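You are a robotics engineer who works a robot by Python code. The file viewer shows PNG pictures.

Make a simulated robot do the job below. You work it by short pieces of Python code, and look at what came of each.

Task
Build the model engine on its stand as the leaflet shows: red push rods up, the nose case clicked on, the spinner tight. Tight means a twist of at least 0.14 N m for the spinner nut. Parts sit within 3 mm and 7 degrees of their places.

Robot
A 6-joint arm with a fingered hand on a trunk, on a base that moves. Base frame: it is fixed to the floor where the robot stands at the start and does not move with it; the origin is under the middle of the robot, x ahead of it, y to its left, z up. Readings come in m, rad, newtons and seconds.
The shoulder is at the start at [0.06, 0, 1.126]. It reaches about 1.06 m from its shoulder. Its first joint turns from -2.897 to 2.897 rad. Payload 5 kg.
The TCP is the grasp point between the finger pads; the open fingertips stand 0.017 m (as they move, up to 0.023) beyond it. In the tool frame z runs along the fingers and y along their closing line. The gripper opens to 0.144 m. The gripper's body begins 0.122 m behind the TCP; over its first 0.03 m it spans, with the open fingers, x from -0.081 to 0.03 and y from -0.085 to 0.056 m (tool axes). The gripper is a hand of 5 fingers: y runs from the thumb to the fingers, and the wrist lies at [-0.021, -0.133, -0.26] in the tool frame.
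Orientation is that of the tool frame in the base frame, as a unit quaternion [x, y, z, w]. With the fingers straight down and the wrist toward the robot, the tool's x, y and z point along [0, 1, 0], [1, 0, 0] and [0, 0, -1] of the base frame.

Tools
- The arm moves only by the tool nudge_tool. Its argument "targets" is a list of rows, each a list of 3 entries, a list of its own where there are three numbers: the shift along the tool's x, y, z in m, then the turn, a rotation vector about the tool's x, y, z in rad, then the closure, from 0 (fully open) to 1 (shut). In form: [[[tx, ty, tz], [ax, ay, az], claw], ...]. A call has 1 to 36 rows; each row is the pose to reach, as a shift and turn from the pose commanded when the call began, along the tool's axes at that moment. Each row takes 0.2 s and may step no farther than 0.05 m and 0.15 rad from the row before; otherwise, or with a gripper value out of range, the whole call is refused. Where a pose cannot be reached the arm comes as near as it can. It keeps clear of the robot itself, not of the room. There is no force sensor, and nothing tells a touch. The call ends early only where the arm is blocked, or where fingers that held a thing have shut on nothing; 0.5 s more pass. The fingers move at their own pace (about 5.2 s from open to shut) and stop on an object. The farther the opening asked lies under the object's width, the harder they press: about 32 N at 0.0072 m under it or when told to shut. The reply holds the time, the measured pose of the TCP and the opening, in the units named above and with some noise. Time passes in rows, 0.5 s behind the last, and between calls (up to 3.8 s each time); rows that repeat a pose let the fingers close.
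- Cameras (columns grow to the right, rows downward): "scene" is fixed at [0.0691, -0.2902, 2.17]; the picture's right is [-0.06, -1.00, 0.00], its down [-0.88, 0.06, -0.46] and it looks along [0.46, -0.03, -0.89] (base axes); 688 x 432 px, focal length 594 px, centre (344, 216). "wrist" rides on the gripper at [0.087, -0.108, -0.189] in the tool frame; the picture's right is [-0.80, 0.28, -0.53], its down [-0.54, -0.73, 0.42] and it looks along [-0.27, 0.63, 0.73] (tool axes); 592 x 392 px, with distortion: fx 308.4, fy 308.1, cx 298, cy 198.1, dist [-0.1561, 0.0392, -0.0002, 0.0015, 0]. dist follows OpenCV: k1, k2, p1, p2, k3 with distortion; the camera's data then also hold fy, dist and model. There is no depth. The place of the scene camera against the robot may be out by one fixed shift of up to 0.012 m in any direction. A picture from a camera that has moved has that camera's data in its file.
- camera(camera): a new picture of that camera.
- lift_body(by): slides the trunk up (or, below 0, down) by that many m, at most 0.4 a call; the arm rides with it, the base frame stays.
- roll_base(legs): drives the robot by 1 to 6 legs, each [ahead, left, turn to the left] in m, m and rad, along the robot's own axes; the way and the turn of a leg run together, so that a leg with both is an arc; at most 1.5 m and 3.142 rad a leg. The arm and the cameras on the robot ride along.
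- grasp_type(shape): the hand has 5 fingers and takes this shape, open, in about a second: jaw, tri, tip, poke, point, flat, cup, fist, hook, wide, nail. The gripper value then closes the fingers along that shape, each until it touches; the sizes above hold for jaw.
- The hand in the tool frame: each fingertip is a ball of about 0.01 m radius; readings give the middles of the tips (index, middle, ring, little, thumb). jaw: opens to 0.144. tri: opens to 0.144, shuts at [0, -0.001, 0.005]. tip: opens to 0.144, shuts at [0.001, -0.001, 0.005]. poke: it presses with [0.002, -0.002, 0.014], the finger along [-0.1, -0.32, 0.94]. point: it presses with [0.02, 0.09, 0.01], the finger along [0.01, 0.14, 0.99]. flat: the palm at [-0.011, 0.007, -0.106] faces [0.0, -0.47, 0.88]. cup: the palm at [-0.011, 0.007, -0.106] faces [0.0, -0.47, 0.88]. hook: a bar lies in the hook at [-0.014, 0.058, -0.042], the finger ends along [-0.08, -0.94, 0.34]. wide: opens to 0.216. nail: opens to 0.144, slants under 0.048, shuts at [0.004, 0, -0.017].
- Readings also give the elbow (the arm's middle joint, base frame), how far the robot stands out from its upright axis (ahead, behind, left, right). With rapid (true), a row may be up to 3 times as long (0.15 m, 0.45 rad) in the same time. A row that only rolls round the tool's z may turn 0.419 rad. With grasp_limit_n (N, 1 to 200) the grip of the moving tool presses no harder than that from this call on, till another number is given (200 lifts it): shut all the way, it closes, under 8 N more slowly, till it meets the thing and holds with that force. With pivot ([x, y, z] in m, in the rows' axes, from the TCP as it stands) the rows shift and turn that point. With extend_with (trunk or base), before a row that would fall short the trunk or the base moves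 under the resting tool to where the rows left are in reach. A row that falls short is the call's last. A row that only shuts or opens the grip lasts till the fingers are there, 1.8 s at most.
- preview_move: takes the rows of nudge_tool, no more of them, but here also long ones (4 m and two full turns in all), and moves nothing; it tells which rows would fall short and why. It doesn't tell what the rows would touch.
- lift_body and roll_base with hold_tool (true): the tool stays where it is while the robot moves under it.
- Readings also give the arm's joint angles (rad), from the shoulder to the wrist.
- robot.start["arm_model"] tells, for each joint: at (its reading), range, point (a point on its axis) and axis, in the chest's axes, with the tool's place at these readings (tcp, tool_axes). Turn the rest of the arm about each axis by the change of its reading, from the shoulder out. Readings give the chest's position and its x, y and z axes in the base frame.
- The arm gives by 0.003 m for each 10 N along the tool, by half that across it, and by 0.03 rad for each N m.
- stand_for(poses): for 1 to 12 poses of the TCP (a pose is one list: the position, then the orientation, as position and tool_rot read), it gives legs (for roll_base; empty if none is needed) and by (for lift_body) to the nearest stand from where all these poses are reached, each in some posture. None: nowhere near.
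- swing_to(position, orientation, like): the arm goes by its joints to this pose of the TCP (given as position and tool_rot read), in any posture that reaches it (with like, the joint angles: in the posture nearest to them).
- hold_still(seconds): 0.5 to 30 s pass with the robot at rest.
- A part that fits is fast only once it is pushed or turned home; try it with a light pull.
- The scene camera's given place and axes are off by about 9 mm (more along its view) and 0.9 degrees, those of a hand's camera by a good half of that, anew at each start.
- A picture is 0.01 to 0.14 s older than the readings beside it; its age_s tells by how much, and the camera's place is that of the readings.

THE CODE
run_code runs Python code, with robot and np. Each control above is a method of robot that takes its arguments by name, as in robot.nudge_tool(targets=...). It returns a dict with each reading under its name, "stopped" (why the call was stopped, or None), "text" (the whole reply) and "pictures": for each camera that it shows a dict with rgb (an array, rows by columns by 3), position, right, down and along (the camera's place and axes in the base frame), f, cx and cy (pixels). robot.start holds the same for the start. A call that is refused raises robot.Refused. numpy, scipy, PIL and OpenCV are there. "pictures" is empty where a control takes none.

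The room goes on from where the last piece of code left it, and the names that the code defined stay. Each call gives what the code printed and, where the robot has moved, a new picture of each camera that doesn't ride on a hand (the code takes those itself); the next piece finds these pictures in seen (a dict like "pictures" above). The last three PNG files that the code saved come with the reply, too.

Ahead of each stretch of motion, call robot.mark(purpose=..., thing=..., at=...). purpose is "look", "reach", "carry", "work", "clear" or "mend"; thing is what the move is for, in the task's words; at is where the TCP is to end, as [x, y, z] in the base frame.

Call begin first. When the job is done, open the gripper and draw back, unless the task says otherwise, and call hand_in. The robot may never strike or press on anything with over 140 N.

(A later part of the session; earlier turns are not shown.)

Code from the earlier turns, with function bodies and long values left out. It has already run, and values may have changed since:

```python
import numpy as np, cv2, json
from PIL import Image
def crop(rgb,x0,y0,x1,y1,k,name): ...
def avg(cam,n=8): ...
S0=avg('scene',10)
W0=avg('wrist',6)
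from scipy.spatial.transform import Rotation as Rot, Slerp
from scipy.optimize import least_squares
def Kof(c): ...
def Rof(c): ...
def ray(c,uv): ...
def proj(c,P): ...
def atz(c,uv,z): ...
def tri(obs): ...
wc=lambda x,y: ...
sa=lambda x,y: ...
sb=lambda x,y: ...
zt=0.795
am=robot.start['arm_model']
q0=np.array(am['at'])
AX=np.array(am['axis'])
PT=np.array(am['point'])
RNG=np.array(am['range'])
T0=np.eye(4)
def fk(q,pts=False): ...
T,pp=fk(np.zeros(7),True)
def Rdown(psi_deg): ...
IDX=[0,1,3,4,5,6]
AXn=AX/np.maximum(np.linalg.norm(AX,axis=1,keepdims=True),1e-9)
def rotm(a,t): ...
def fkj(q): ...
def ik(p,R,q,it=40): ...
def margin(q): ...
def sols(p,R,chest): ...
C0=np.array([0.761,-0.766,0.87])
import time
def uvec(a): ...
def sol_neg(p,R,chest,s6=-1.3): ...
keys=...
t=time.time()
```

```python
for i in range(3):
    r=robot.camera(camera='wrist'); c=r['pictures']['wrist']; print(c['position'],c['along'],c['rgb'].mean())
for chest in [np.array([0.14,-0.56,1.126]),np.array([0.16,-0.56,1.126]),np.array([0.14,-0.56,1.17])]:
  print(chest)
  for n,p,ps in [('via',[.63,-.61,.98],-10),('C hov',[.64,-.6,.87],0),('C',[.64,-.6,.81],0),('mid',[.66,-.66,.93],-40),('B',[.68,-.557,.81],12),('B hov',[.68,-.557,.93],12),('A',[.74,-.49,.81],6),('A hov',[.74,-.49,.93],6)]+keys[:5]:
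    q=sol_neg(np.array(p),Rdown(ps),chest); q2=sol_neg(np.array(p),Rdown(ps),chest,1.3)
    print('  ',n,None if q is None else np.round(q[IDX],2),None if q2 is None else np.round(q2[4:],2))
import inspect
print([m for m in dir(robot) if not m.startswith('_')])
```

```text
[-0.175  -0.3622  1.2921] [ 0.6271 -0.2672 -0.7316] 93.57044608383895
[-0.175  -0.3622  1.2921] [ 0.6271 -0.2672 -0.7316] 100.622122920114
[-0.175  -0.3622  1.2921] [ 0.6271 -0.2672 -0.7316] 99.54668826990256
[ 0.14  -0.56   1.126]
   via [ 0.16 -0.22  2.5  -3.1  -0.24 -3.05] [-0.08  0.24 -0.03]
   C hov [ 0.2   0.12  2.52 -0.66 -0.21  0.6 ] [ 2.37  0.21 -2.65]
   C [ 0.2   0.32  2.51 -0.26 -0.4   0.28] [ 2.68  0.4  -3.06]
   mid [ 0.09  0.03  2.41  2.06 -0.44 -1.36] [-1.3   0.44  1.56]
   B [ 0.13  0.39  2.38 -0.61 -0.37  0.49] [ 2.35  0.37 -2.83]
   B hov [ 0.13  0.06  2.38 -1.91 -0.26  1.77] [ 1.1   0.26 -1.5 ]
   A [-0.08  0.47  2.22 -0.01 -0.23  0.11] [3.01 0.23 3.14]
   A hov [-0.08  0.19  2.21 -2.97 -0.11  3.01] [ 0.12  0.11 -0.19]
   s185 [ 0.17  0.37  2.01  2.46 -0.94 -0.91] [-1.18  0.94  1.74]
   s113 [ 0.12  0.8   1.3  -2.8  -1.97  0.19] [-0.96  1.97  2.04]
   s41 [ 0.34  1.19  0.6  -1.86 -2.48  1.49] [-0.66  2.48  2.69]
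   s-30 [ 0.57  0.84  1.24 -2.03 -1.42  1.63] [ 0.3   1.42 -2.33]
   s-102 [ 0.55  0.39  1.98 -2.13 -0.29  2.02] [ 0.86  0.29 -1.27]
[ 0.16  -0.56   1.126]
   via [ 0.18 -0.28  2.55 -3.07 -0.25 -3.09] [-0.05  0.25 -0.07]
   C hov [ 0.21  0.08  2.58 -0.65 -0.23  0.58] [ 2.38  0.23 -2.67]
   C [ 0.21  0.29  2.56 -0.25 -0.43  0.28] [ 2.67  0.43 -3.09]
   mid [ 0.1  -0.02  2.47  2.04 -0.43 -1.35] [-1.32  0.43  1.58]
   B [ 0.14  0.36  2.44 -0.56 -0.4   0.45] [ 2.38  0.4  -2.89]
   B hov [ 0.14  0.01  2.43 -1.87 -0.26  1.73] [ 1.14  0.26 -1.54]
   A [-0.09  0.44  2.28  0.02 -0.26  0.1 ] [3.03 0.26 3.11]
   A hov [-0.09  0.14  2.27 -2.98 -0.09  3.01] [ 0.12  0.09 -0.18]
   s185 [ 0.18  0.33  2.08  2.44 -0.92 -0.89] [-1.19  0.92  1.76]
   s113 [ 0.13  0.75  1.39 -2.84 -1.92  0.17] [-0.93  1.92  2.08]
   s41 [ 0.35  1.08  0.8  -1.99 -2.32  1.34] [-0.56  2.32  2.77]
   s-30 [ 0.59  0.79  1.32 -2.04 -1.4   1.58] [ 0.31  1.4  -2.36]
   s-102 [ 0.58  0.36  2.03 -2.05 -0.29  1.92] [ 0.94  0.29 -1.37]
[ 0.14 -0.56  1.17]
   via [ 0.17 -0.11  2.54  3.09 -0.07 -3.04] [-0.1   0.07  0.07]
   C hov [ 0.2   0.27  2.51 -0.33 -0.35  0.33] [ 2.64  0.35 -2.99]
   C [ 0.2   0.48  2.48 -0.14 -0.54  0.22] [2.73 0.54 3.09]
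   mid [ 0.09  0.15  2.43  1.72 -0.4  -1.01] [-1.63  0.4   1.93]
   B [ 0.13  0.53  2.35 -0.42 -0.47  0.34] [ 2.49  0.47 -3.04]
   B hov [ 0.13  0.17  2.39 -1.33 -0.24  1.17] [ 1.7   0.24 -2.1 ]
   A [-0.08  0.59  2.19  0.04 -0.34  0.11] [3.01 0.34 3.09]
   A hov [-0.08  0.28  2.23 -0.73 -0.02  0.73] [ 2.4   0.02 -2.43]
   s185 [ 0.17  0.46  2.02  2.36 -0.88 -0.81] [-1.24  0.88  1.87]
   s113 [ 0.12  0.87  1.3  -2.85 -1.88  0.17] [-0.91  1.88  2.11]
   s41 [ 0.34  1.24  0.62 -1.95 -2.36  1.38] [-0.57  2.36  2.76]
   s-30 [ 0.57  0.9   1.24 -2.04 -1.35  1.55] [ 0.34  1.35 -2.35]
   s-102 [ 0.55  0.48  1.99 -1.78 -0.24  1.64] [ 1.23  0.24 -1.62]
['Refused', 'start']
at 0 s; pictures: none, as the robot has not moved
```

```python
def simpath(wps,chest,q=None,n=12,verbose=True):
    if q is None: q=sol_neg(np.array(wps[0][1]),Rdown(wps[0][2]),chest,1.3)
    for (n0,p0,a0),(n1,p1,a1) in zip(wps[:-1],wps[1:]):
        qs=[];emax=0
        for t in np.linspace(0,1,n):
            q,e=ik(np.array(p0)*(1-t)+np.array(p1)*t-chest,Rdown(a0*(1-t)+a1*t),q); qs.append(q.copy()); emax=max(emax,e)
        qs=np.array(qs)
        if verbose: print('  %-8s'%n1,np.round(q[IDX],2),'min|q6| %.2f margin %.2f err %.3f'%(np.abs(qs[:,5]).min(),min(margin(x) for x in qs),emax))
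    return q
def sl(u,dz): return C0+0.058*uvec(u)+[0,0,dz]
W=[('via',[.63,-.58,.98],0),('C',[.64,-.6,.81],0),('Cup',[.65,-.62,.93],0),('s185h',sl(185.5,.06),-84.5),('s185',sl(185.5,-.01),-84.5),('up',sl(185.5,.06),-84.5),('Bh',[.68,-.557,.93],12),('B',[.68,-.557,.81],12),('Bh',[.68,-.557,.95],12),('s-102h',sl(-102.5,.06),-12.5),('s-102',sl(-102.5,-.01),-12.5),('Ah',[.74,-.49,.93],6),('A',[.74,-.49,.81],6),('s-30h',sl(-30.5,.1),59.5),('Eh',[.888,-.245,.95],-80),('E',[.888,-.245,.81],-80),('s113h',sl(113.5,.06),-156.5)]
for chest in [[.16,-.42,1.126],[.12,-.42,1.126],[.16,-.42,1.05]]:
    print(chest); simpath(W,np.array(chest))
```

```text
[0.16, -0.42, 1.126]
  C        [ 0.62  0.38  2.4   1.92  0.46 -2.7 ] min|q6| 0.40 margin 0.13 err 0.000
  Cup      [ 0.64  0.09  2.33  1.04  0.47 -1.79] min|q6| 0.42 margin 0.17 err 0.000
  s185h    [ 0.46  0.39  1.92 -1.14  0.8   1.51] min|q6| 0.09 margin 0.23 err 0.000
  s185     [ 0.46  0.52  1.93 -1.28  0.71  1.74] min|q6| 0.71 margin 0.63 err 0.000
  up       [ 0.46  0.39  1.92 -1.14  0.8   1.51] min|q6| 0.71 margin 0.63 err 0.000
  Bh       [ 0.51  0.12  2.3   1.    0.53 -1.83] min|q6| 0.11 margin 0.25 err 0.000
  B        [ 0.51  0.43  2.3   1.69  0.49 -2.57] min|q6| 0.47 margin 0.25 err 0.000
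  Bh       [ 0.51  0.08  2.29  0.89  0.56 -1.74] min|q6| 0.47 margin 0.25 err 0.000
  s-102h   [ 0.79  0.52  1.71  0.67  0.55 -1.36] min|q6| 0.54 margin 0.28 err 0.000
  s-102    [ 0.79  0.64  1.73  0.92  0.45 -1.58] min|q6| 0.45 margin 0.84 err 0.000
  Ah       [ 0.27  0.17  2.24  1.    0.29 -1.43] min|q6| 0.29 margin 0.33 err 0.000
  A        [ 0.27  0.46  2.24  2.15  0.32 -2.63] min|q6| 0.26 margin 0.31 err 0.000
  s-30h    [ 0.75  1.06  0.7   0.03  1.89 -2.46] min|q6| 0.32 margin 0.33 err 0.000
  Eh       [-0.45  0.87  1.07 -1.15  1.72  1.49] min|q6| 0.32 margin 0.55 err 0.000
  E        [-0.45  1.06  1.09 -1.09  1.5   1.7 ] min|q6| 1.50 margin 1.00 err 0.000
  s113h    [ 0.34  0.81  1.22 -1.06  1.96  1.85] min|q6| 1.50 margin 0.90 err 0.000
[0.12, -0.42, 1.126]
  C        [ 0.56  0.43  2.3   1.91  0.42 -2.6 ] min|q6| 0.37 margin 0.23 err 0.000
  Cup      [ 0.59  0.17  2.24  1.    0.44 -1.68] min|q6| 0.38 margin 0.27 err 0.000
  s185h    [ 0.43  0.47  1.79 -1.11  0.85  1.47] min|q6| 0.12 margin 0.33 err 0.000
  s185     [ 0.43  0.6   1.81 -1.22  0.76  1.67] min|q6| 0.76 margin 0.76 err 0.000
  up       [ 0.43  0.47  1.79 -1.11  0.85  1.47] min|q6| 0.76 margin 0.76 err 0.000
  Bh       [ 0.46  0.2   2.19  0.96  0.51 -1.74] min|q6| 0.12 margin 0.36 err 0.000
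  B        [ 0.46  0.49  2.2   1.63  0.45 -2.44] min|q6| 0.45 margin 0.36 err 0.000
  Bh       [ 0.46  0.16  2.18  0.86  0.54 -1.65] min|q6| 0.45 margin 0.36 err 0.000
  s-102h   [ 0.74  0.59  1.6   0.58  0.55 -1.23] min|q6| 0.54 margin 0.38 err 0.000
  s-102    [ 0.74  0.7   1.61  0.8   0.45 -1.42] min|q6| 0.45 margin 0.95 err 0.000
  Ah       [ 0.24  0.26  2.11  0.87  0.3  -1.29] min|q6| 0.30 margin 0.45 err 0.000
  A        [ 0.24  0.53  2.12  2.02  0.28 -2.45] min|q6| 0.24 margin 0.44 err 0.000
  s-30h    [ 0.71  1.35  0.15 -0.1   2.14 -2.42] min|q6| 0.28 margin 0.12 err 0.011
  Eh       [-0.43  1.67 -0.4  -1.72  2.57  0.55] min|q6| 2.10 margin -1.38 err 0.011
  E        [-0.43  1.87 -0.43 -1.48  2.29  0.87] min|q6| 2.29 margin -0.48 err 0.000
  s113h    [ 0.31  1.76 -0.54 -1.98  2.93  0.7 ] min|q6| 2.29 margin -0.80 err 0.294
[0.16, -0.42, 1.05]
  C        [ 0.62  0.16  2.41  1.41  0.41 -2.12] min|q6| 0.41 margin 0.15 err 0.000
  Cup      [ 0.65 -0.06  2.27  0.65  0.61 -1.43] min|q6| 0.41 margin 0.16 err 0.000
  s185h    [ 0.46  0.28  1.87 -1.04  0.93  1.29] min|q6| 0.33 margin 0.29 err 0.000
  s185     [ 0.46  0.38  1.92 -1.13  0.81  1.49] min|q6| 0.81 margin 0.65 err 0.000
  up       [ 0.46  0.28  1.87 -1.04  0.93  1.29] min|q6| 0.81 margin 0.65 err 0.000
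  Bh       [ 0.51 -0.03  2.24  0.65  0.66 -1.52] min|q6| 0.33 margin 0.31 err 0.000
  B        [ 0.51  0.22  2.31  1.25  0.48 -2.09] min|q6| 0.48 margin 0.25 err 0.000
  Bh       [ 0.51 -0.06  2.22  0.58  0.71 -1.46] min|q6| 0.48 margin 0.25 err 0.000
  s-102h   [ 0.79  0.42  1.66  0.45  0.68 -1.19] min|q6| 0.68 margin 0.35 err 0.000
  s-102    [ 0.79  0.51  1.71  0.65  0.55 -1.34] min|q6| 0.55 margin 0.85 err 0.000
  Ah       [ 0.27  0.03  2.18  0.5   0.45 -1.  ] min|q6| 0.45 margin 0.39 err 0.000
  A        [ 0.27  0.27  2.25  1.46  0.26 -1.89] min|q6| 0.26 margin 0.32 err 0.000
  s-30h    [ 0.75  1.06  0.51 -0.09  2.11 -2.46] min|q6| 0.26 margin 0.32 err 0.000
  Eh       [-0.45  0.81  0.99 -1.22  1.88  1.33] min|q6| 0.51 margin 0.47 err 0.000
  E        [-0.45  0.95  1.1  -1.11  1.61  1.6 ] min|q6| 1.61 margin 0.95 err 0.000
  s113h    [ 0.34  0.74  1.16 -1.17  2.15  1.68] min|q6| 1.61 margin 0.71 err 0.000
at 0 s; pictures: none, as the robot has not moved
```

```python
VIEWS={}; LOG=[]
last=robot.start
def snap(name,n=4):
    c=avg('wrist',n); c['tcp']=np.array(last['position']); c['Rt']=Rot.from_quat(last['tool_rot']).as_matrix(); c['tips']=np.array(last['fingertips']); c['base']=last.get('robot x, y, heading')
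    c['cmd']=(CMD[0].copy(),CMD[1].copy()) if 'CMD' in globals() else None
    VIEWS[name]=c; return c
def show(r):
    print({k:r.get(k) for k in ['stopped','time_s','position','tool_rot','gripper_width','joint angles','robot x, y, heading','chest position']}); print('tips',r.get('fingertips'))
VIEWS['w0']=W0
robot.mark(purpose='reach',thing='first cylinder',at=[0.64,-0.60,0.812])
last=robot.grasp_type(shape='tri'); show(last)
p=np.array([0.42,-0.18,1.0]); R=Rdown(-2)
q=sol_neg(p,R,np.array([0,0,1.126]),1.3); print(q)
last=robot.swing_to(position=p.tolist(),orientation=Rot.from_matrix(R).as_quat().tolist(),like=q.tolist()); show(last)
CMD=[p,R]
c=snap('v1'); crop(c['rgb'],0,0,592,392,2,'a.png')
last=robot.roll_base(legs=[[0.18,-0.42,0]]); show(last); print(last['text'])
c=snap('v2'); crop(c['rgb'],0,0,592,392,2,'b.png')
```

```text
{'stopped': None, 'time_s': 0.9, 'position': [-0.0676, -0.4495, 1.1052], 'tool_rot': [0.708, 0.706, 0.002, 0.001], 'gripper_width': 0.1432, 'joint angles': [2.079, 0.278, 0.0, 1.609, -0.082, 1.955, -2.798], 'robot x, y, heading': [-0.0013, 0.0035, -0.004], 'chest position': [-0.0013, 0.0005, 1.1255]}
tips [[0.0133, 0.0811, 0.006], [-0.0131, 0.0819, 0.0059], [-0.0367, -0.0107, -0.0757], [-0.0517, -0.0134, -0.0809], [-0.0005, -0.0825, 0.0031]]
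[ 0.7214 -0.2514  0.      2.4755  0.6667  0.6328 -1.4918]
{'stopped': None, 'time_s': 5.3, 'position': [0.4193, -0.1794, 1.0009], 'tool_rot': [0.718, 0.696, -0.001, 0.0], 'gripper_width': 0.1435, 'joint angles': [0.712, -0.255, 0.0, 2.475, 0.658, 0.627, -1.478], 'robot x, y, heading': [-0.0013, 0.0035, -0.004], 'chest position': [-0.0002, -0.0004, 1.1259]}
tips [[0.0133, 0.0811, 0.006], [-0.0131, 0.0819, 0.0059], [-0.0361, -0.0108, -0.0792], [-0.0516, -0.0122, -0.0871], [-0.0005, -0.0825, 0.0031]]
{'stopped': None, 'time_s': 8.2, 'position': [0.596, -0.5931, 0.999], 'tool_rot': [0.719, 0.695, 0.0, 0.001], 'gripper_width': 0.1435, 'joint angles': [0.716, -0.253, 0.0, 2.475, 0.661, 0.63, -1.485], 'robot x, y, heading': [0.175, -0.4111, -0.001], 'chest position': [0.1757, -0.4114, 1.1265]}
tips [[0.0133, 0.0811, 0.006], [-0.0131, 0.0819, 0.0059], [-0.0361, -0.0108, -0.0792], [-0.0516, -0.0122, -0.0871], [-0.0005, -0.0825, 0.0031]]
time_s: 8.2
position: [0.596, -0.5931, 0.999]
tool_rot: [0.719, 0.695, 0.0, 0.001]
gripper_width: 0.1435
shape: tri
fingertips: [[0.0133, 0.0811, 0.006], [-0.0131, 0.0819, 0.0059], [-0.0361, -0.0108, -0.0792], [-0.0516, -0.0122, -0.0871], [-0.0005, -0.0825, 0.0031]]
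joint angles: [0.716, -0.253, 0.0, 2.475, 0.661, 0.63, -1.485]
elbow: [0.1985, -0.3788, 1.478]
trunk travel left (down, up): [-0.535, 0.055]
robot x, y, heading: [0.175, -0.4111, -0.001]
stands out: [0.527, 0.319, 0.319, 0.319]
chest position: [0.1757, -0.4114, 1.1265]
chest axes: [[1.0, -0.0029, 0.0], [0.0029, 1.0, -0.0003], [0.0, 0.0003, 1.0]]
at 8 s; pictures: scene, a.png, b.png
```

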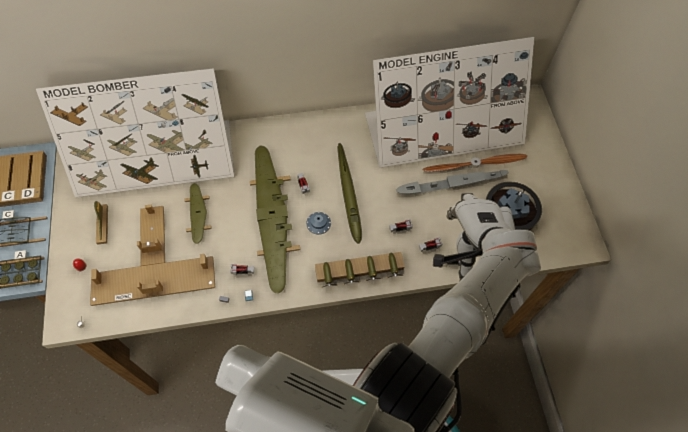

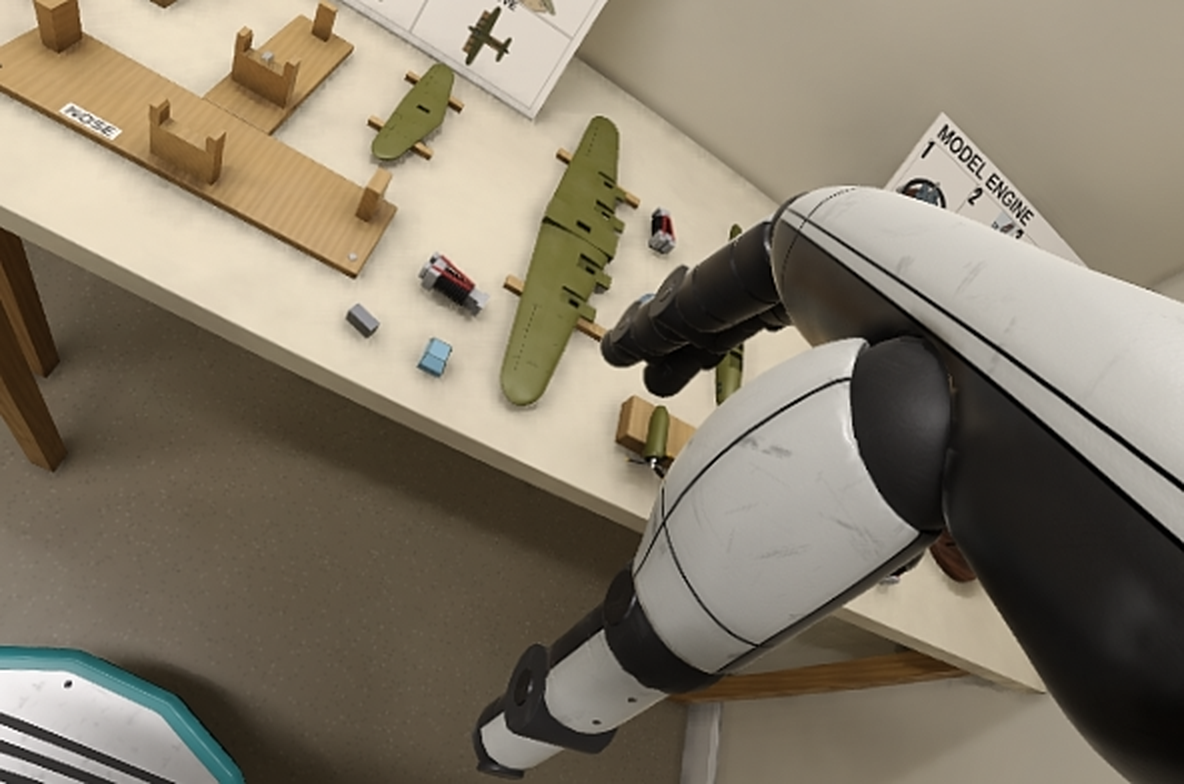

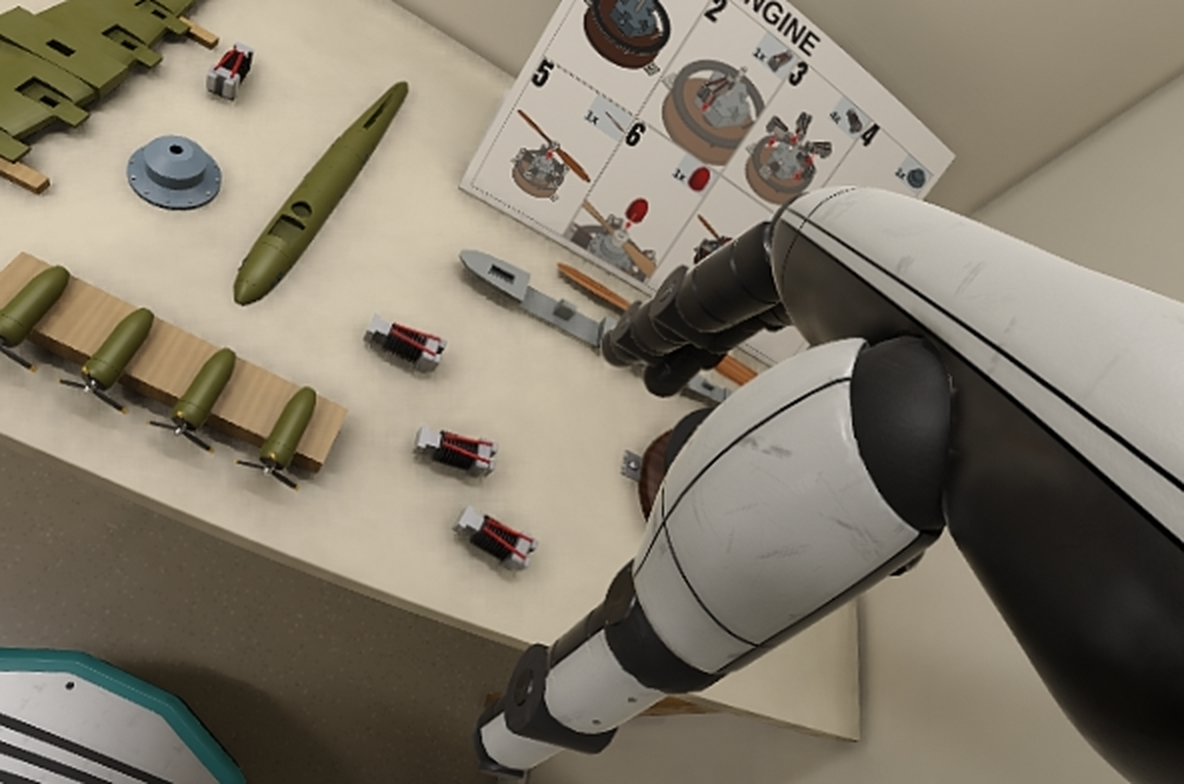

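```python
c=VIEWS['v2']
crop(c['rgb'],170,145,290,295,8,'a.png')
crop(c['rgb'],230,0,480,150,5,'b.png')
crop(c['rgb'],0,0,160,120,7,'c.png')
W0['tcp']=np.array(robot.start['position']);W0['Rt']=Rot.from_quat(robot.start['tool_rot']).as_matrix()
for n,c in VIEWS.items():
    print(n,c['Rt'].T@(c['position']-c['tcp']),Rot.from_matrix(c['Rt'].T@Rof(c)).as_rotvec())
```

```text
w0 [ 0.0875 -0.1067 -0.1876] [-0.6106  0.7976  2.4862]
v1 [ 0.0879 -0.1059 -0.1867] [-0.6144  0.8011  2.4818]
v2 [ 0.0879 -0.1067 -0.1886] [-0.6101  0.8008  2.4835]
at 8 s; pictures: a.png, b.png, c.png
```

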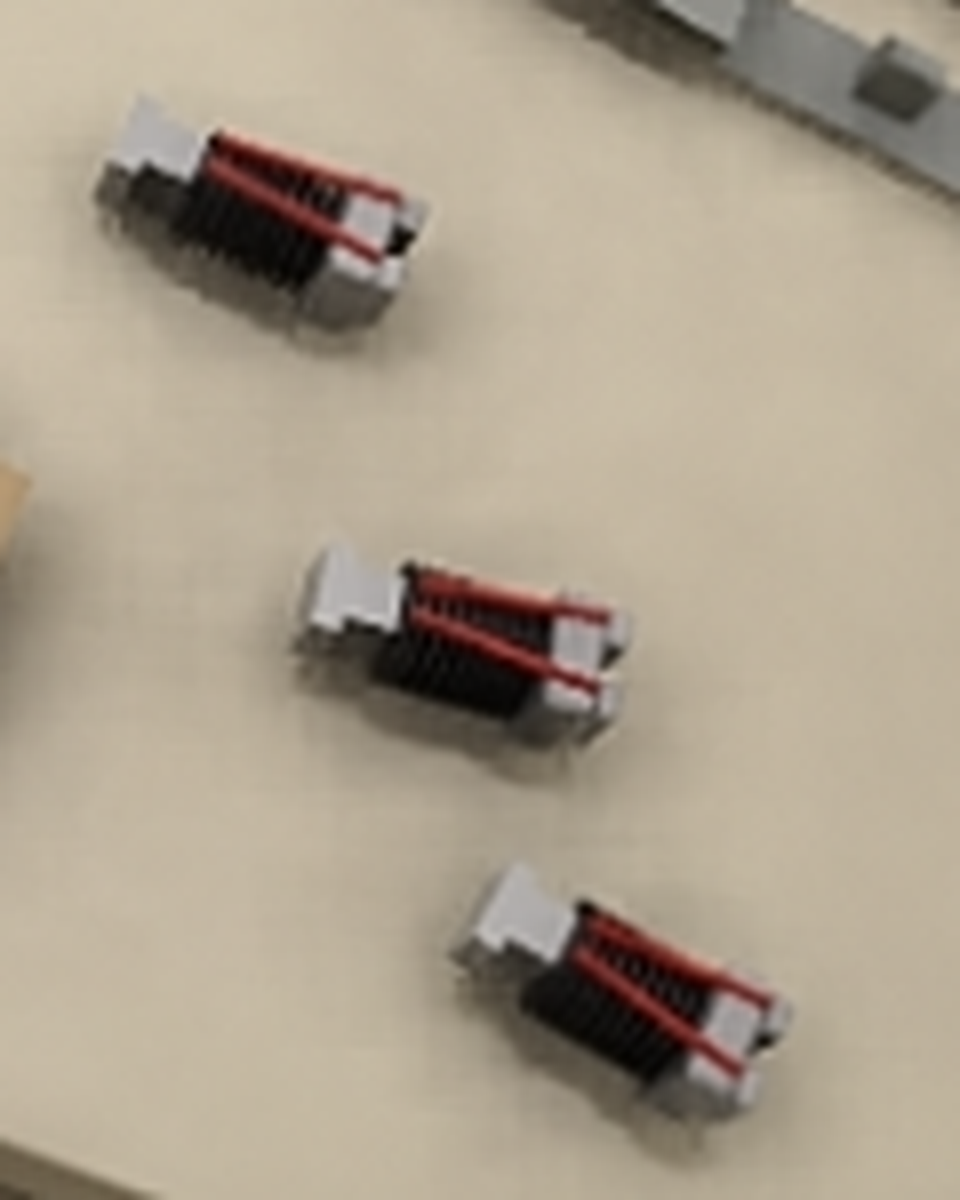

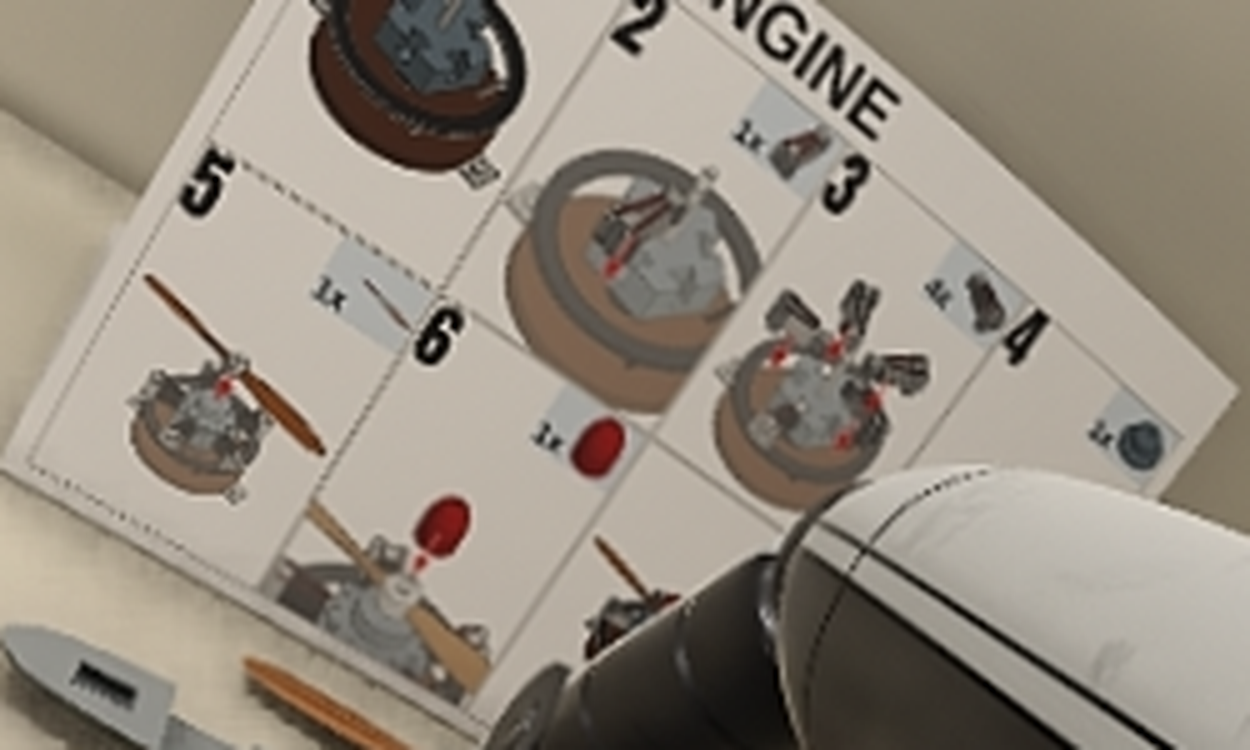

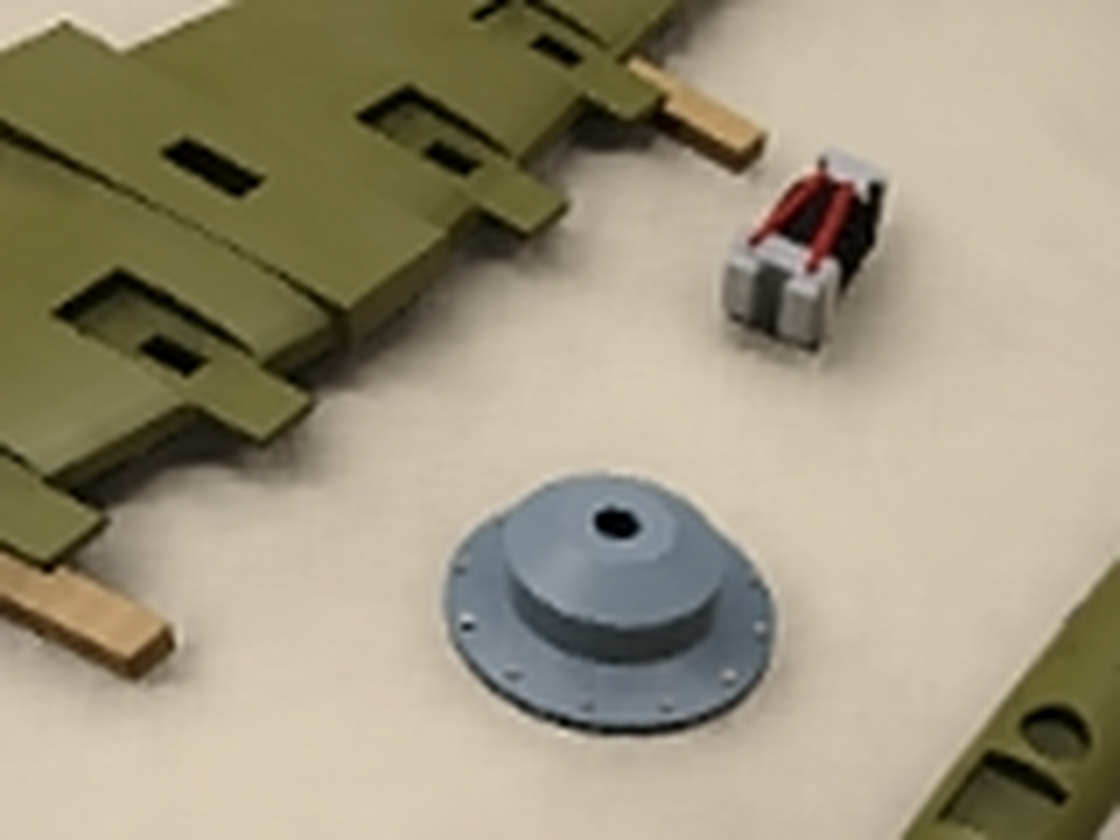

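```python
for n,c in VIEWS.items(): print(n,c['position'],c['tcp'])
crop(VIEWS['v1']['rgb'],240,50,360,210,7,'a.png')
crop(VIEWS['v1']['rgb'],160,70,280,200,8,'b.png')
```

```text
w0 [-0.175  -0.3622  1.2921] [-0.0675 -0.4494  1.1048]
v1 [ 0.3165 -0.088   1.1876] [ 0.4193 -0.1794  1.0009]
v2 [ 0.4921 -0.5014  1.1873] [ 0.596  -0.5931  0.999 ]
at 8 s; pictures: a.png, b.png
```

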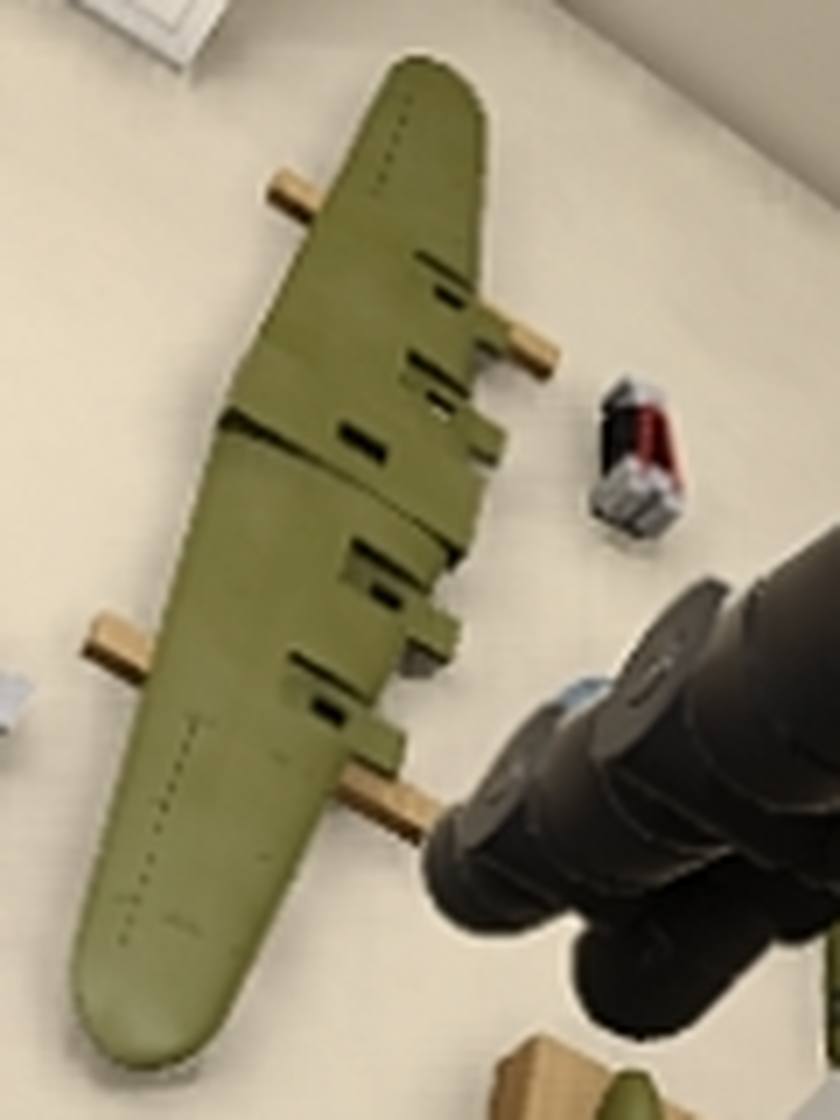

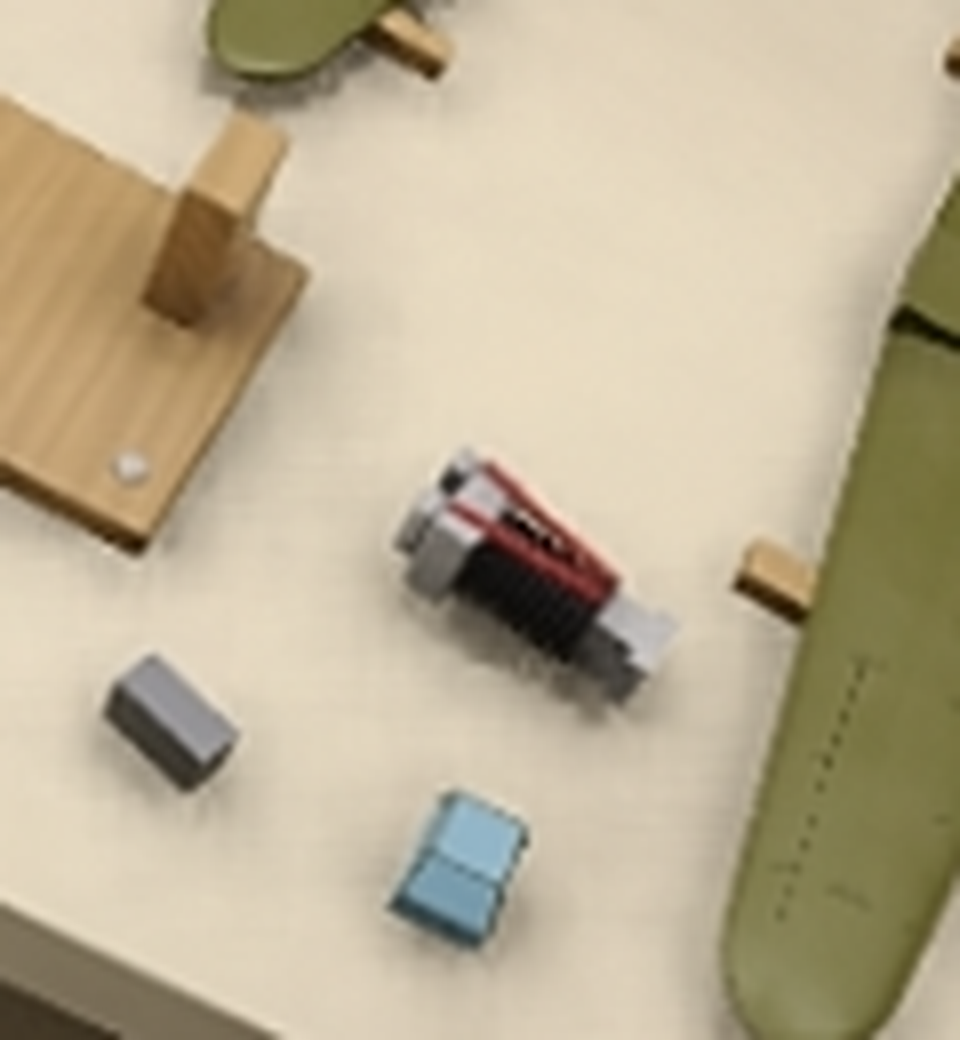

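```python
def cc(x0,y0,k): return lambda x,y:(x0+x/k-.5,y0+y/k-.5)
v1a=cc(240,50,7); v1b=cc(160,70,8); v2c=cc(0,0,7); v2a=cc(170,145,8); v2b=cc(230,0,5); full=cc(0,0,2); sB=cc(30,170,5); sL=cc(360,25,6)
VIEWS['S']=S0
OBS={
'wingC':{'v1':v1a(363,443),'v2':v2c(213,167),'S':sa(432,493)},
'wing1':{'v1':v1a(449,297),'v2':v2c(556,49),'S':sa(444,313)},
'wing3':{'v1':v1a(387,596),'v2':v2c(174,355),'S':sa(491,583)},
'wing4':{'v1':v1a(329,710),'S':sa(491,690)},
'stickFbot':{'v1':v1a(543,381),'v2':v2c(739,174)},
'nose':{'v2':v2c(616,523),'S':sa(711,531),'w0':wc(525,133)},
'grey':{'v1':v1b(176,710),'S':sa(146,1012),'w0':wc(90,30)},
'screw':{'v1':v1b(129,465),'S':sa(63,915)},
'leafTR':{'v2':v2b(1240,392),'S':sL(1046,72),'w0':wc(1308,222)},
'leafTL':{'v1':full(943,113),'S':sL(78,211)},
'leafBL':{'v2':full(459,187),'S':sL(120,851),'w0':wc(748,227)},
'footA':{'v2':v2a(160,138),'S':sb(138,524),'w0':wc(719,329)},
'footB':{'v2':v2a(352,592),'S':sb(316,641),'w0':wc(778,427)},
'footC':{'v2':v2a(524,915),'S':sb(450,712),'w0':wc(824,503)},
'footD':{'v1':v1b(640,630),'S':sa(305,834),'w0':wc(234,48)},
'lug':{'v2':full(633,464),'S':sb(664,463)},
'tabFR':{'v2':full(859,740),'S':(609,259.5),'v1':full(1044,691)},
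}
RC_NOM=np.mean([VIEWS[n]['Rt'].T@Rof(VIEWS[n]) for n in('w0','v1','v2')],0); u_,_,vt_=np.linalg.svd(RC_NOM); RC_NOM=u_@vt_
TC_NOM=np.array([0.087,-0.108,-0.189])
def corr(c,e):
    R=Rof(c); d=dict(c); d['position']=np.array(c['position'])+R@e[:3]; R2=R@Rot.from_rotvec(e[3:6]).as_matrix()
    d['right'],d['down'],d['along']=R2.T; return d
def fproj(c,P):
    X=(np.atleast_2d(P)-c['position'])@np.array([c['right'],c['down'],c['along']]).T
    x=X[:,0]/X[:,2];y=X[:,1]/X[:,2]; k1,k2,p1,p2,k3=c.get('dist',np.zeros(5)); r2=x*x+y*y; f=1+k1*r2+k2*r2*r2
    return np.c_[c['f']*(x*f+2*p1*x*y+p2*(r2+2*x*x))+c['cx'],c.get('fy',c['f'])*(y*f+p1*(r2+2*y*y)+2*p2*x*y)+c['cy']]
EW=np.zeros(6);ES=np.zeros(6);PTS={}
def cam(n): return corr(VIEWS[n],ES if n.startswith('S') else EW)
def BA(verbose=True):
    global EW,ES,PTS
    names=[n for n in OBS if len(OBS[n])>1]
    X0=np.array([tri([(cam(v),uv) for v,uv in OBS[n].items()])[0] for n in names])
    vs=sorted({v for n in names for v in OBS[n]})
    idx={v:[i for i,n in enumerate(names) if v in OBS[n]] for v in vs}; uvs={v:np.array([OBS[names[i]][v] for i in idx[v]]) for v in vs}
    def res(x):
        X=x[12:].reshape(-1,3); out=[x[:3]/.003,x[3:6]/.005,x[6:9]/.009,x[9:12]/.01]
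        for v in vs:
            c=corr(VIEWS[v],x[6:12] if v.startswith('S') else x[:6]); out.append(((fproj(c,X[idx[v]])-uvs[v])/.4).ravel())
        return np.concatenate(out)
    s=least_squares(res,np.r_[EW,ES,X0.ravel()],loss='soft_l1',f_scale=2,x_scale=.01)
    EW=s.x[:6];ES=s.x[6:12];X=s.x[12:].reshape(-1,3); PTS=dict(zip(names,X))
    sd=np.sqrt(np.diag(np.linalg.inv(s.jac.T@s.jac)))
    print('EW',EW,sd[:6]);print('ES',ES,sd[6:12])
    if verbose:
      for i,n in enumerate(names): print('%-10s'%n,X[i],sd[12+3*i:15+3*i],{v:round(float(np.linalg.norm(fproj(cam(v),X[i])[0]-uv)),1) for v,uv in OBS[n].items()})
BA()
```

```text
EW [-0.0002  0.     -0.0002  0.0053 -0.0123 -0.0049] [0.0029 0.0029 0.0029 0.0014 0.0013 0.0012]
ES [ 0.0011 -0.0055  0.0046  0.0026  0.0047 -0.0184] [0.0068 0.0069 0.0036 0.0046 0.0044 0.0014]
wingC      [ 0.8142 -0.1559  0.8053] [0.0031 0.0031 0.0031] {'v1': 0.1, 'v2': 0.1, 'S': 0.2}
wing1      [ 0.909  -0.1599  0.7994] [0.0032 0.0032 0.0032] {'v1': 0.1, 'v2': 0.1, 'S': 0.2}
wing3      [ 0.7735 -0.1824  0.7979] [0.0031 0.0031 0.0031] {'v1': 0.3, 'v2': 0.2, 'S': 0.4}
wing4      [ 0.7222 -0.1812  0.799 ] [0.0036 0.0031 0.0038] {'v1': 0.1, 'S': 0.1}
stickFbot  [ 0.922  -0.2029  0.7866] [0.0033 0.0032 0.0032] {'v1': 0.2, 'v2': 0.1}
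nose       [ 0.7856 -0.2768  0.8149] [0.0032 0.0031 0.0034] {'v2': 0.2, 'S': 0.1, 'w0': 0.3}
grey       [ 0.5832 -0.0424  0.8017] [0.0032 0.0031 0.0038] {'v1': 0.4, 'S': 0.2, 'w0': 0.5}
screw      [ 0.6291 -0.006   0.796 ] [0.004  0.0031 0.0049] {'v1': 0.0, 'S': 0.0}
leafTR     [ 1.1612 -0.8439  1.0501] [0.0043 0.0035 0.0033] {'v2': 0.0, 'S': 0.1, 'w0': 0.1}
leafTL     [ 1.0977 -0.4275  1.0511] [0.0036 0.0031 0.0033] {'v1': 0.4, 'S': 0.4}
leafBL     [ 0.9505 -0.4499  0.7903] [0.0042 0.0032 0.0041] {'v2': 0.5, 'S': 0.4, 'w0': 1.0}
footA      [ 0.7591 -0.4676  0.8043] [0.0034 0.0031 0.0039] {'v2': 0.5, 'S': 0.6, 'w0': 0.4}
footB      [ 0.6997 -0.5379  0.8045] [0.0032 0.0031 0.0038] {'v2': 0.1, 'S': 0.3, 'w0': 0.1}
footC      [ 0.665  -0.5906  0.8004] [0.0031 0.0031 0.0038] {'v2': 0.3, 'S': 0.4, 'w0': 0.2}
footD      [ 0.6558 -0.1058  0.8077] [0.0033 0.0031 0.0036] {'v1': 0.2, 'S': 0.0, 'w0': 0.3}
lug        [ 0.7855 -0.703   0.7893] [0.005  0.0042 0.0066] {'v2': 0.1, 'S': 0.2}
tabFR      [ 0.652  -1.017   0.7827] [0.0032 0.0044 0.0041] {'v2': 1.1, 'S': 0.3, 'v1': 1.3}
at 8 s; pictures: none, as the robot has not moved
```

```python
from PIL import ImageDraw
def toolpose(n):
    c=VIEWS[n]; Rt=Rof(c)@RC_NOM.T; return np.array(c['position'])-Rt@TC_NOM,Rt
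def overlay(c,box,k,name,polys=(),pts=(),gain=1,gamma=1):
    x0,y0,x1,y1=box
    rgb=np.clip(255*(c['rgb']/255.)**gamma*gain,0,255).astype(np.uint8)
    im=Image.fromarray(rgb).crop(box).resize((int((x1-x0)*k),int((y1-y0)*k)),Image.BICUBIC); d=ImageDraw.Draw(im)
    f=lambda P:[tuple(x) for x in (fproj(c,P)+.5-[x0,y0])*k]
    for P,col in polys: d.line(f(np.array(P)),fill=col,width=1)
    for P,col in pts:
        for x,y in f(np.array(P)): d.line([(x-5,y),(x+5,y)],fill=col); d.line([(x,y-5),(x,y+5)],fill=col)
    if name: im.save(name)
    return im
def ball(c,P,r):
    v=P-c['position']; v/=np.linalg.norm(v); a=np.cross(v,[0,0,1.]);a/=np.linalg.norm(a);b=np.cross(v,a); t=np.linspace(0,2*np.pi,40)[:,None]
    return P+r*(a*np.cos(t)+b*np.sin(t))
for n in ('w0','v1','v2'):
    p,R=toolpose(n); print(n,p,VIEWS[n]['tcp'],Rot.from_matrix(R).as_quat())
p,R=toolpose('v2'); c=cam('v2'); tips=VIEWS['v2']['tips']@R.T+p
overlay(c,(285,140,365,210),10,'a.png',[(ball(c,t,.01),'lime') for t in tips],[(tips,'red')],gamma=.5)
overlay(c,(220,322,300,392),10,'b.png',[(ball(c,t,.01),'lime') for t in tips],[(tips,'red')],gamma=.5)
VIEWS['S2']=avg('scene',4); c=cam('S2')
overlay(c,(420,180,530,290),8,'c.png',[(ball(c,t,.01),'lime') for t in tips],[([cam('v2')['position']],'red')],gamma=.7)
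```

```text
w0 [-0.0667 -0.4489  1.1031] [-0.0675 -0.4494  1.1048] [ 0.7076  0.7066  0.0017 -0.0001]
v1 [ 0.4218 -0.1789  0.9989] [ 0.4193 -0.1794  1.0009] [ 0.7178  0.6963 -0.0012  0.0013]
v2 [ 0.5975 -0.592   0.9985] [ 0.596  -0.5931  0.999 ] [0.7187 0.6953 0.0005 0.0008]
at 8 s; pictures: a.png, b.png, c.png
```

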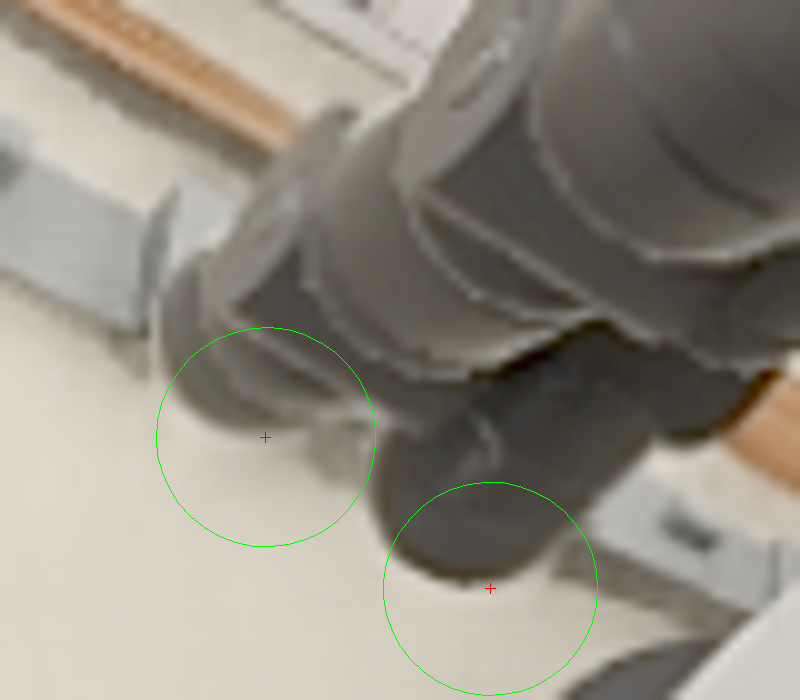

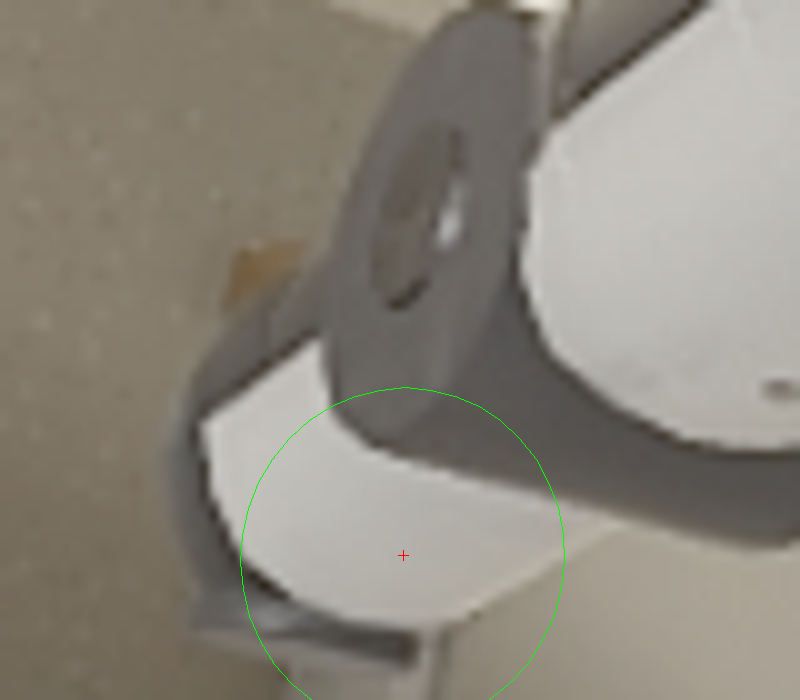

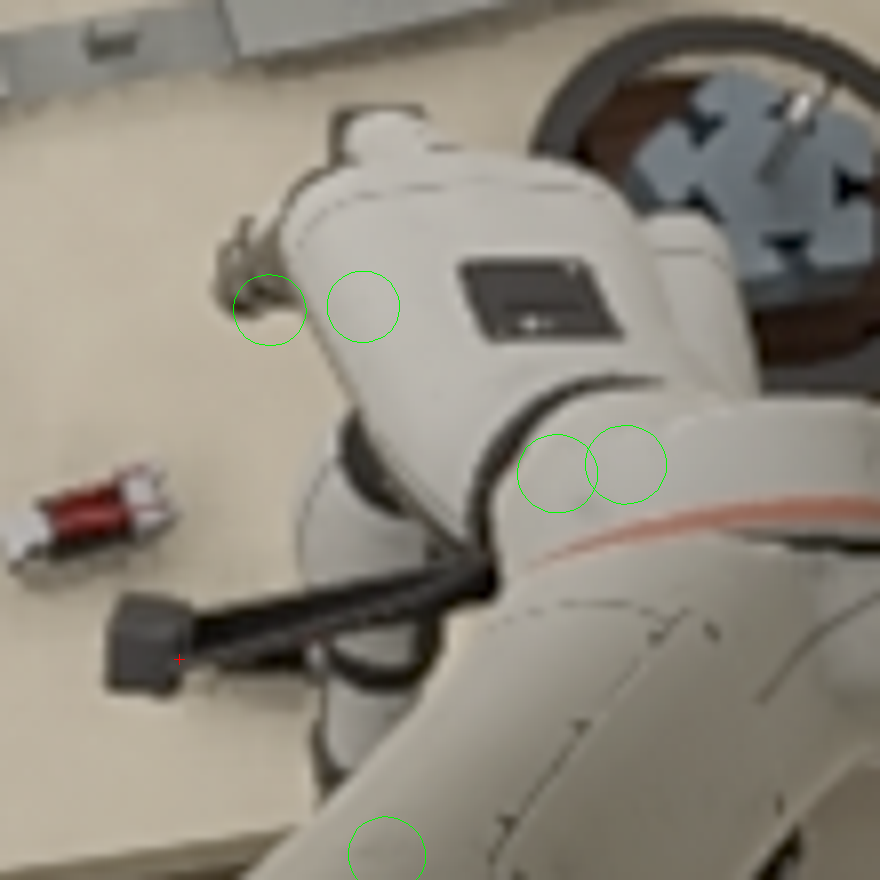

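```python
TOOLCAM=dict(VIEWS['v2']); TOOLCAM['position']=TC_NOM; TOOLCAM['right'],TOOLCAM['down'],TOOLCAM['along']=RC_NOM.T
t2=VIEWS['v2']['tips']
TIPOBS=[(t2[0],cc(285,140,10)(262,330),2.5),(t2[1],cc(285,140,10)(472,485),2.5),(t2[4],cc(220,322,10)(320,490),4)]
DV={}
def cam(n):
    if n.startswith('S'): return corr(VIEWS[n],ES)
    return corr(VIEWS[n],EW+DV.get(n,0))
def BA(verbose=True,sp=.0004,sr=.001):
    global EW,ES,PTS
    names=[n for n in OBS if len(OBS[n])>1]
    X0=np.array([tri([(cam(v),uv) for v,uv in OBS[n].items()])[0] for n in names])
    vs=sorted({v for n in names for v in OBS[n]}); ws=[v for v in vs if not v.startswith('S')]; o=12+6*len(ws)
    idx={v:[i for i,n in enumerate(names) if v in OBS[n]] for v in vs}; uvs={v:np.array([OBS[names[i]][v] for i in idx[v]]) for v in vs}
    def res(x):
        X=x[o:].reshape(-1,3); D=x[12:o].reshape(-1,6); out=[x[:3]/.005,x[3:6]/.009,x[6:9]/.011,x[9:12]/.015,(D/([sp]*3+[sr]*3)).ravel()]
        for v in vs:
            c=corr(VIEWS[v],x[6:12] if v.startswith('S') else x[:6]+D[ws.index(v)]); out.append(((fproj(c,X[idx[v]])-uvs[v])/.4).ravel())
        c=corr(TOOLCAM,x[:6])
        for P,uv,sg in TIPOBS: out.append((fproj(c,P)[0]-uv)/sg)
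        return np.concatenate(out)
    s=least_squares(res,np.r_[EW,ES,np.zeros(6*len(ws)),X0.ravel()],loss='soft_l1',f_scale=2,x_scale=.01)
    EW=s.x[:6];ES=s.x[6:12];X=s.x[o:].reshape(-1,3); PTS=dict(zip(names,X)); DV.update(zip(ws,s.x[12:o].reshape(-1,6)))
    sd=np.sqrt(np.diag(np.linalg.inv(s.jac.T@s.jac)))
    print('EW',EW,sd[:6],'tool',RC_NOM@EW[:3]);print('ES',ES,sd[6:12]); 
    if verbose:
      for v in ws: print(v,DV[v])
      for i,n in enumerate(names): print('%-10s'%n,X[i],{v:round(float(np.linalg.norm(fproj(cam(v),X[i])[0]-uv)),1) for v,uv in OBS[n].items()})
BA()
c=cam('v2'); z=PTS['footB'][2]
for n,f,h in [('A',(160,138),(365,232)),('B',(352,592),(577,650)),('C',(524,915),(725,1030))]:
    F=atz(c,v2a(*f),z);H=atz(c,v2a(*h),z+.002); print(n,F,H,np.degrees(np.arctan2(*(H-F)[1::-1])),np.linalg.norm(H-F))
for uv in [(522,862),(470,925),(490,955),(505,940),(555,965),(580,910),(585,905),(793,1010),(757,1095),(690,1075),(745,985)]: print(uv,atz(c,v2a(*uv),z))
```

```text
EW [ 0.0011  0.0078  0.0036  0.0033 -0.0093 -0.0072] [0.0015 0.0016 0.0035 0.0026 0.0024 0.0027] tool [-0.0061 -0.0031  0.0053]
ES [ 0.0044 -0.0028  0.0111  0.001   0.008  -0.0194] [0.0079 0.008  0.0044 0.0054 0.0052 0.0023]
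v1 [-0.      0.0001 -0.0001 -0.0011  0.0007 -0.0003]
v2 [ 0.0001  0.      0.0001  0.0004 -0.0001  0.0007]
w0 [-0.0001 -0.0001  0.      0.0006 -0.0006 -0.0005]
wingC      [ 0.8107 -0.1647  0.7995] {'v1': 0.0, 'v2': 0.0, 'S': 0.1}
wing1      [ 0.9051 -0.1688  0.7937] {'v1': 0.1, 'v2': 0.0, 'S': 0.1}
wing3      [ 0.77   -0.1911  0.7923] {'v1': 0.3, 'v2': 0.2, 'S': 0.5}
wing4      [ 0.7186 -0.1899  0.7935] {'v1': 0.0, 'S': 0.0}
stickFbot  [ 0.9179 -0.2118  0.7812] {'v1': 0.2, 'v2': 0.1}
nose       [ 0.7825 -0.2849  0.8088] {'v2': 0.1, 'S': 0.1, 'w0': 0.4}
grey       [ 0.5804 -0.0507  0.7946] {'v1': 0.4, 'S': 0.3, 'w0': 0.3}
screw      [ 0.6266 -0.0143  0.7884] {'v1': 0.0, 'S': 0.0}
leafTR     [ 1.156  -0.8501  1.0462] {'v2': 0.1, 'S': 0.1, 'w0': 0.1}
leafTL     [ 1.0922 -0.4347  1.0468] {'v1': 0.4, 'S': 0.4}
leafBL     [ 0.9465 -0.458   0.7854] {'v2': 0.4, 'S': 0.3, 'w0': 0.9}
footA      [ 0.7559 -0.4755  0.7989] {'v2': 0.5, 'S': 0.6, 'w0': 0.4}
footB      [ 0.6965 -0.5457  0.7994] {'v2': 0.2, 'S': 0.3, 'w0': 0.1}
footC      [ 0.6618 -0.5983  0.7956] {'v2': 0.3, 'S': 0.4, 'w0': 0.2}
footD      [ 0.6527 -0.1142  0.8012] {'v1': 0.3, 'S': 0.1, 'w0': 0.5}
lug        [ 0.7813 -0.7102  0.7858] {'v2': 0.1, 'S': 0.2}
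tabFR      [ 0.6473 -1.0223  0.7822] {'v2': 0.6, 'S': 0.3, 'v1': 0.7}
A [ 0.7563 -0.4753  0.7994] [ 0.7616 -0.5155  0.8014] -82.5685731849586 0.04064247055456406
B [ 0.6967 -0.5457  0.7994] [ 0.7085 -0.5855  0.8014] -73.53324523825579 0.04156355079784672
C [ 0.6599 -0.597   0.7994] [ 0.6581 -0.6372  0.8014] -92.44272690598916 0.040319223903952414
(522, 862) [ 0.6682 -0.5929  0.7994]
(470, 925) [ 0.6536 -0.5893  0.7994]
(490, 955) [ 0.6506 -0.5945  0.7994]
(505, 940) [ 0.6542 -0.5958  0.7994]
(555, 965) [ 0.6546 -0.6054  0.7994]
(580, 910) [ 0.6657 -0.6056  0.7994]
(585, 905) [ 0.667  -0.6061  0.7994]
(793, 1010) [ 0.6686 -0.6485  0.7994]
(757, 1095) [ 0.6512 -0.6476  0.7994]
(690, 1075) [ 0.6486 -0.6349  0.7994]
(745, 985) [ 0.6684 -0.6384  0.7994]
at 8 s; pictures: none, as the robot has not moved
```

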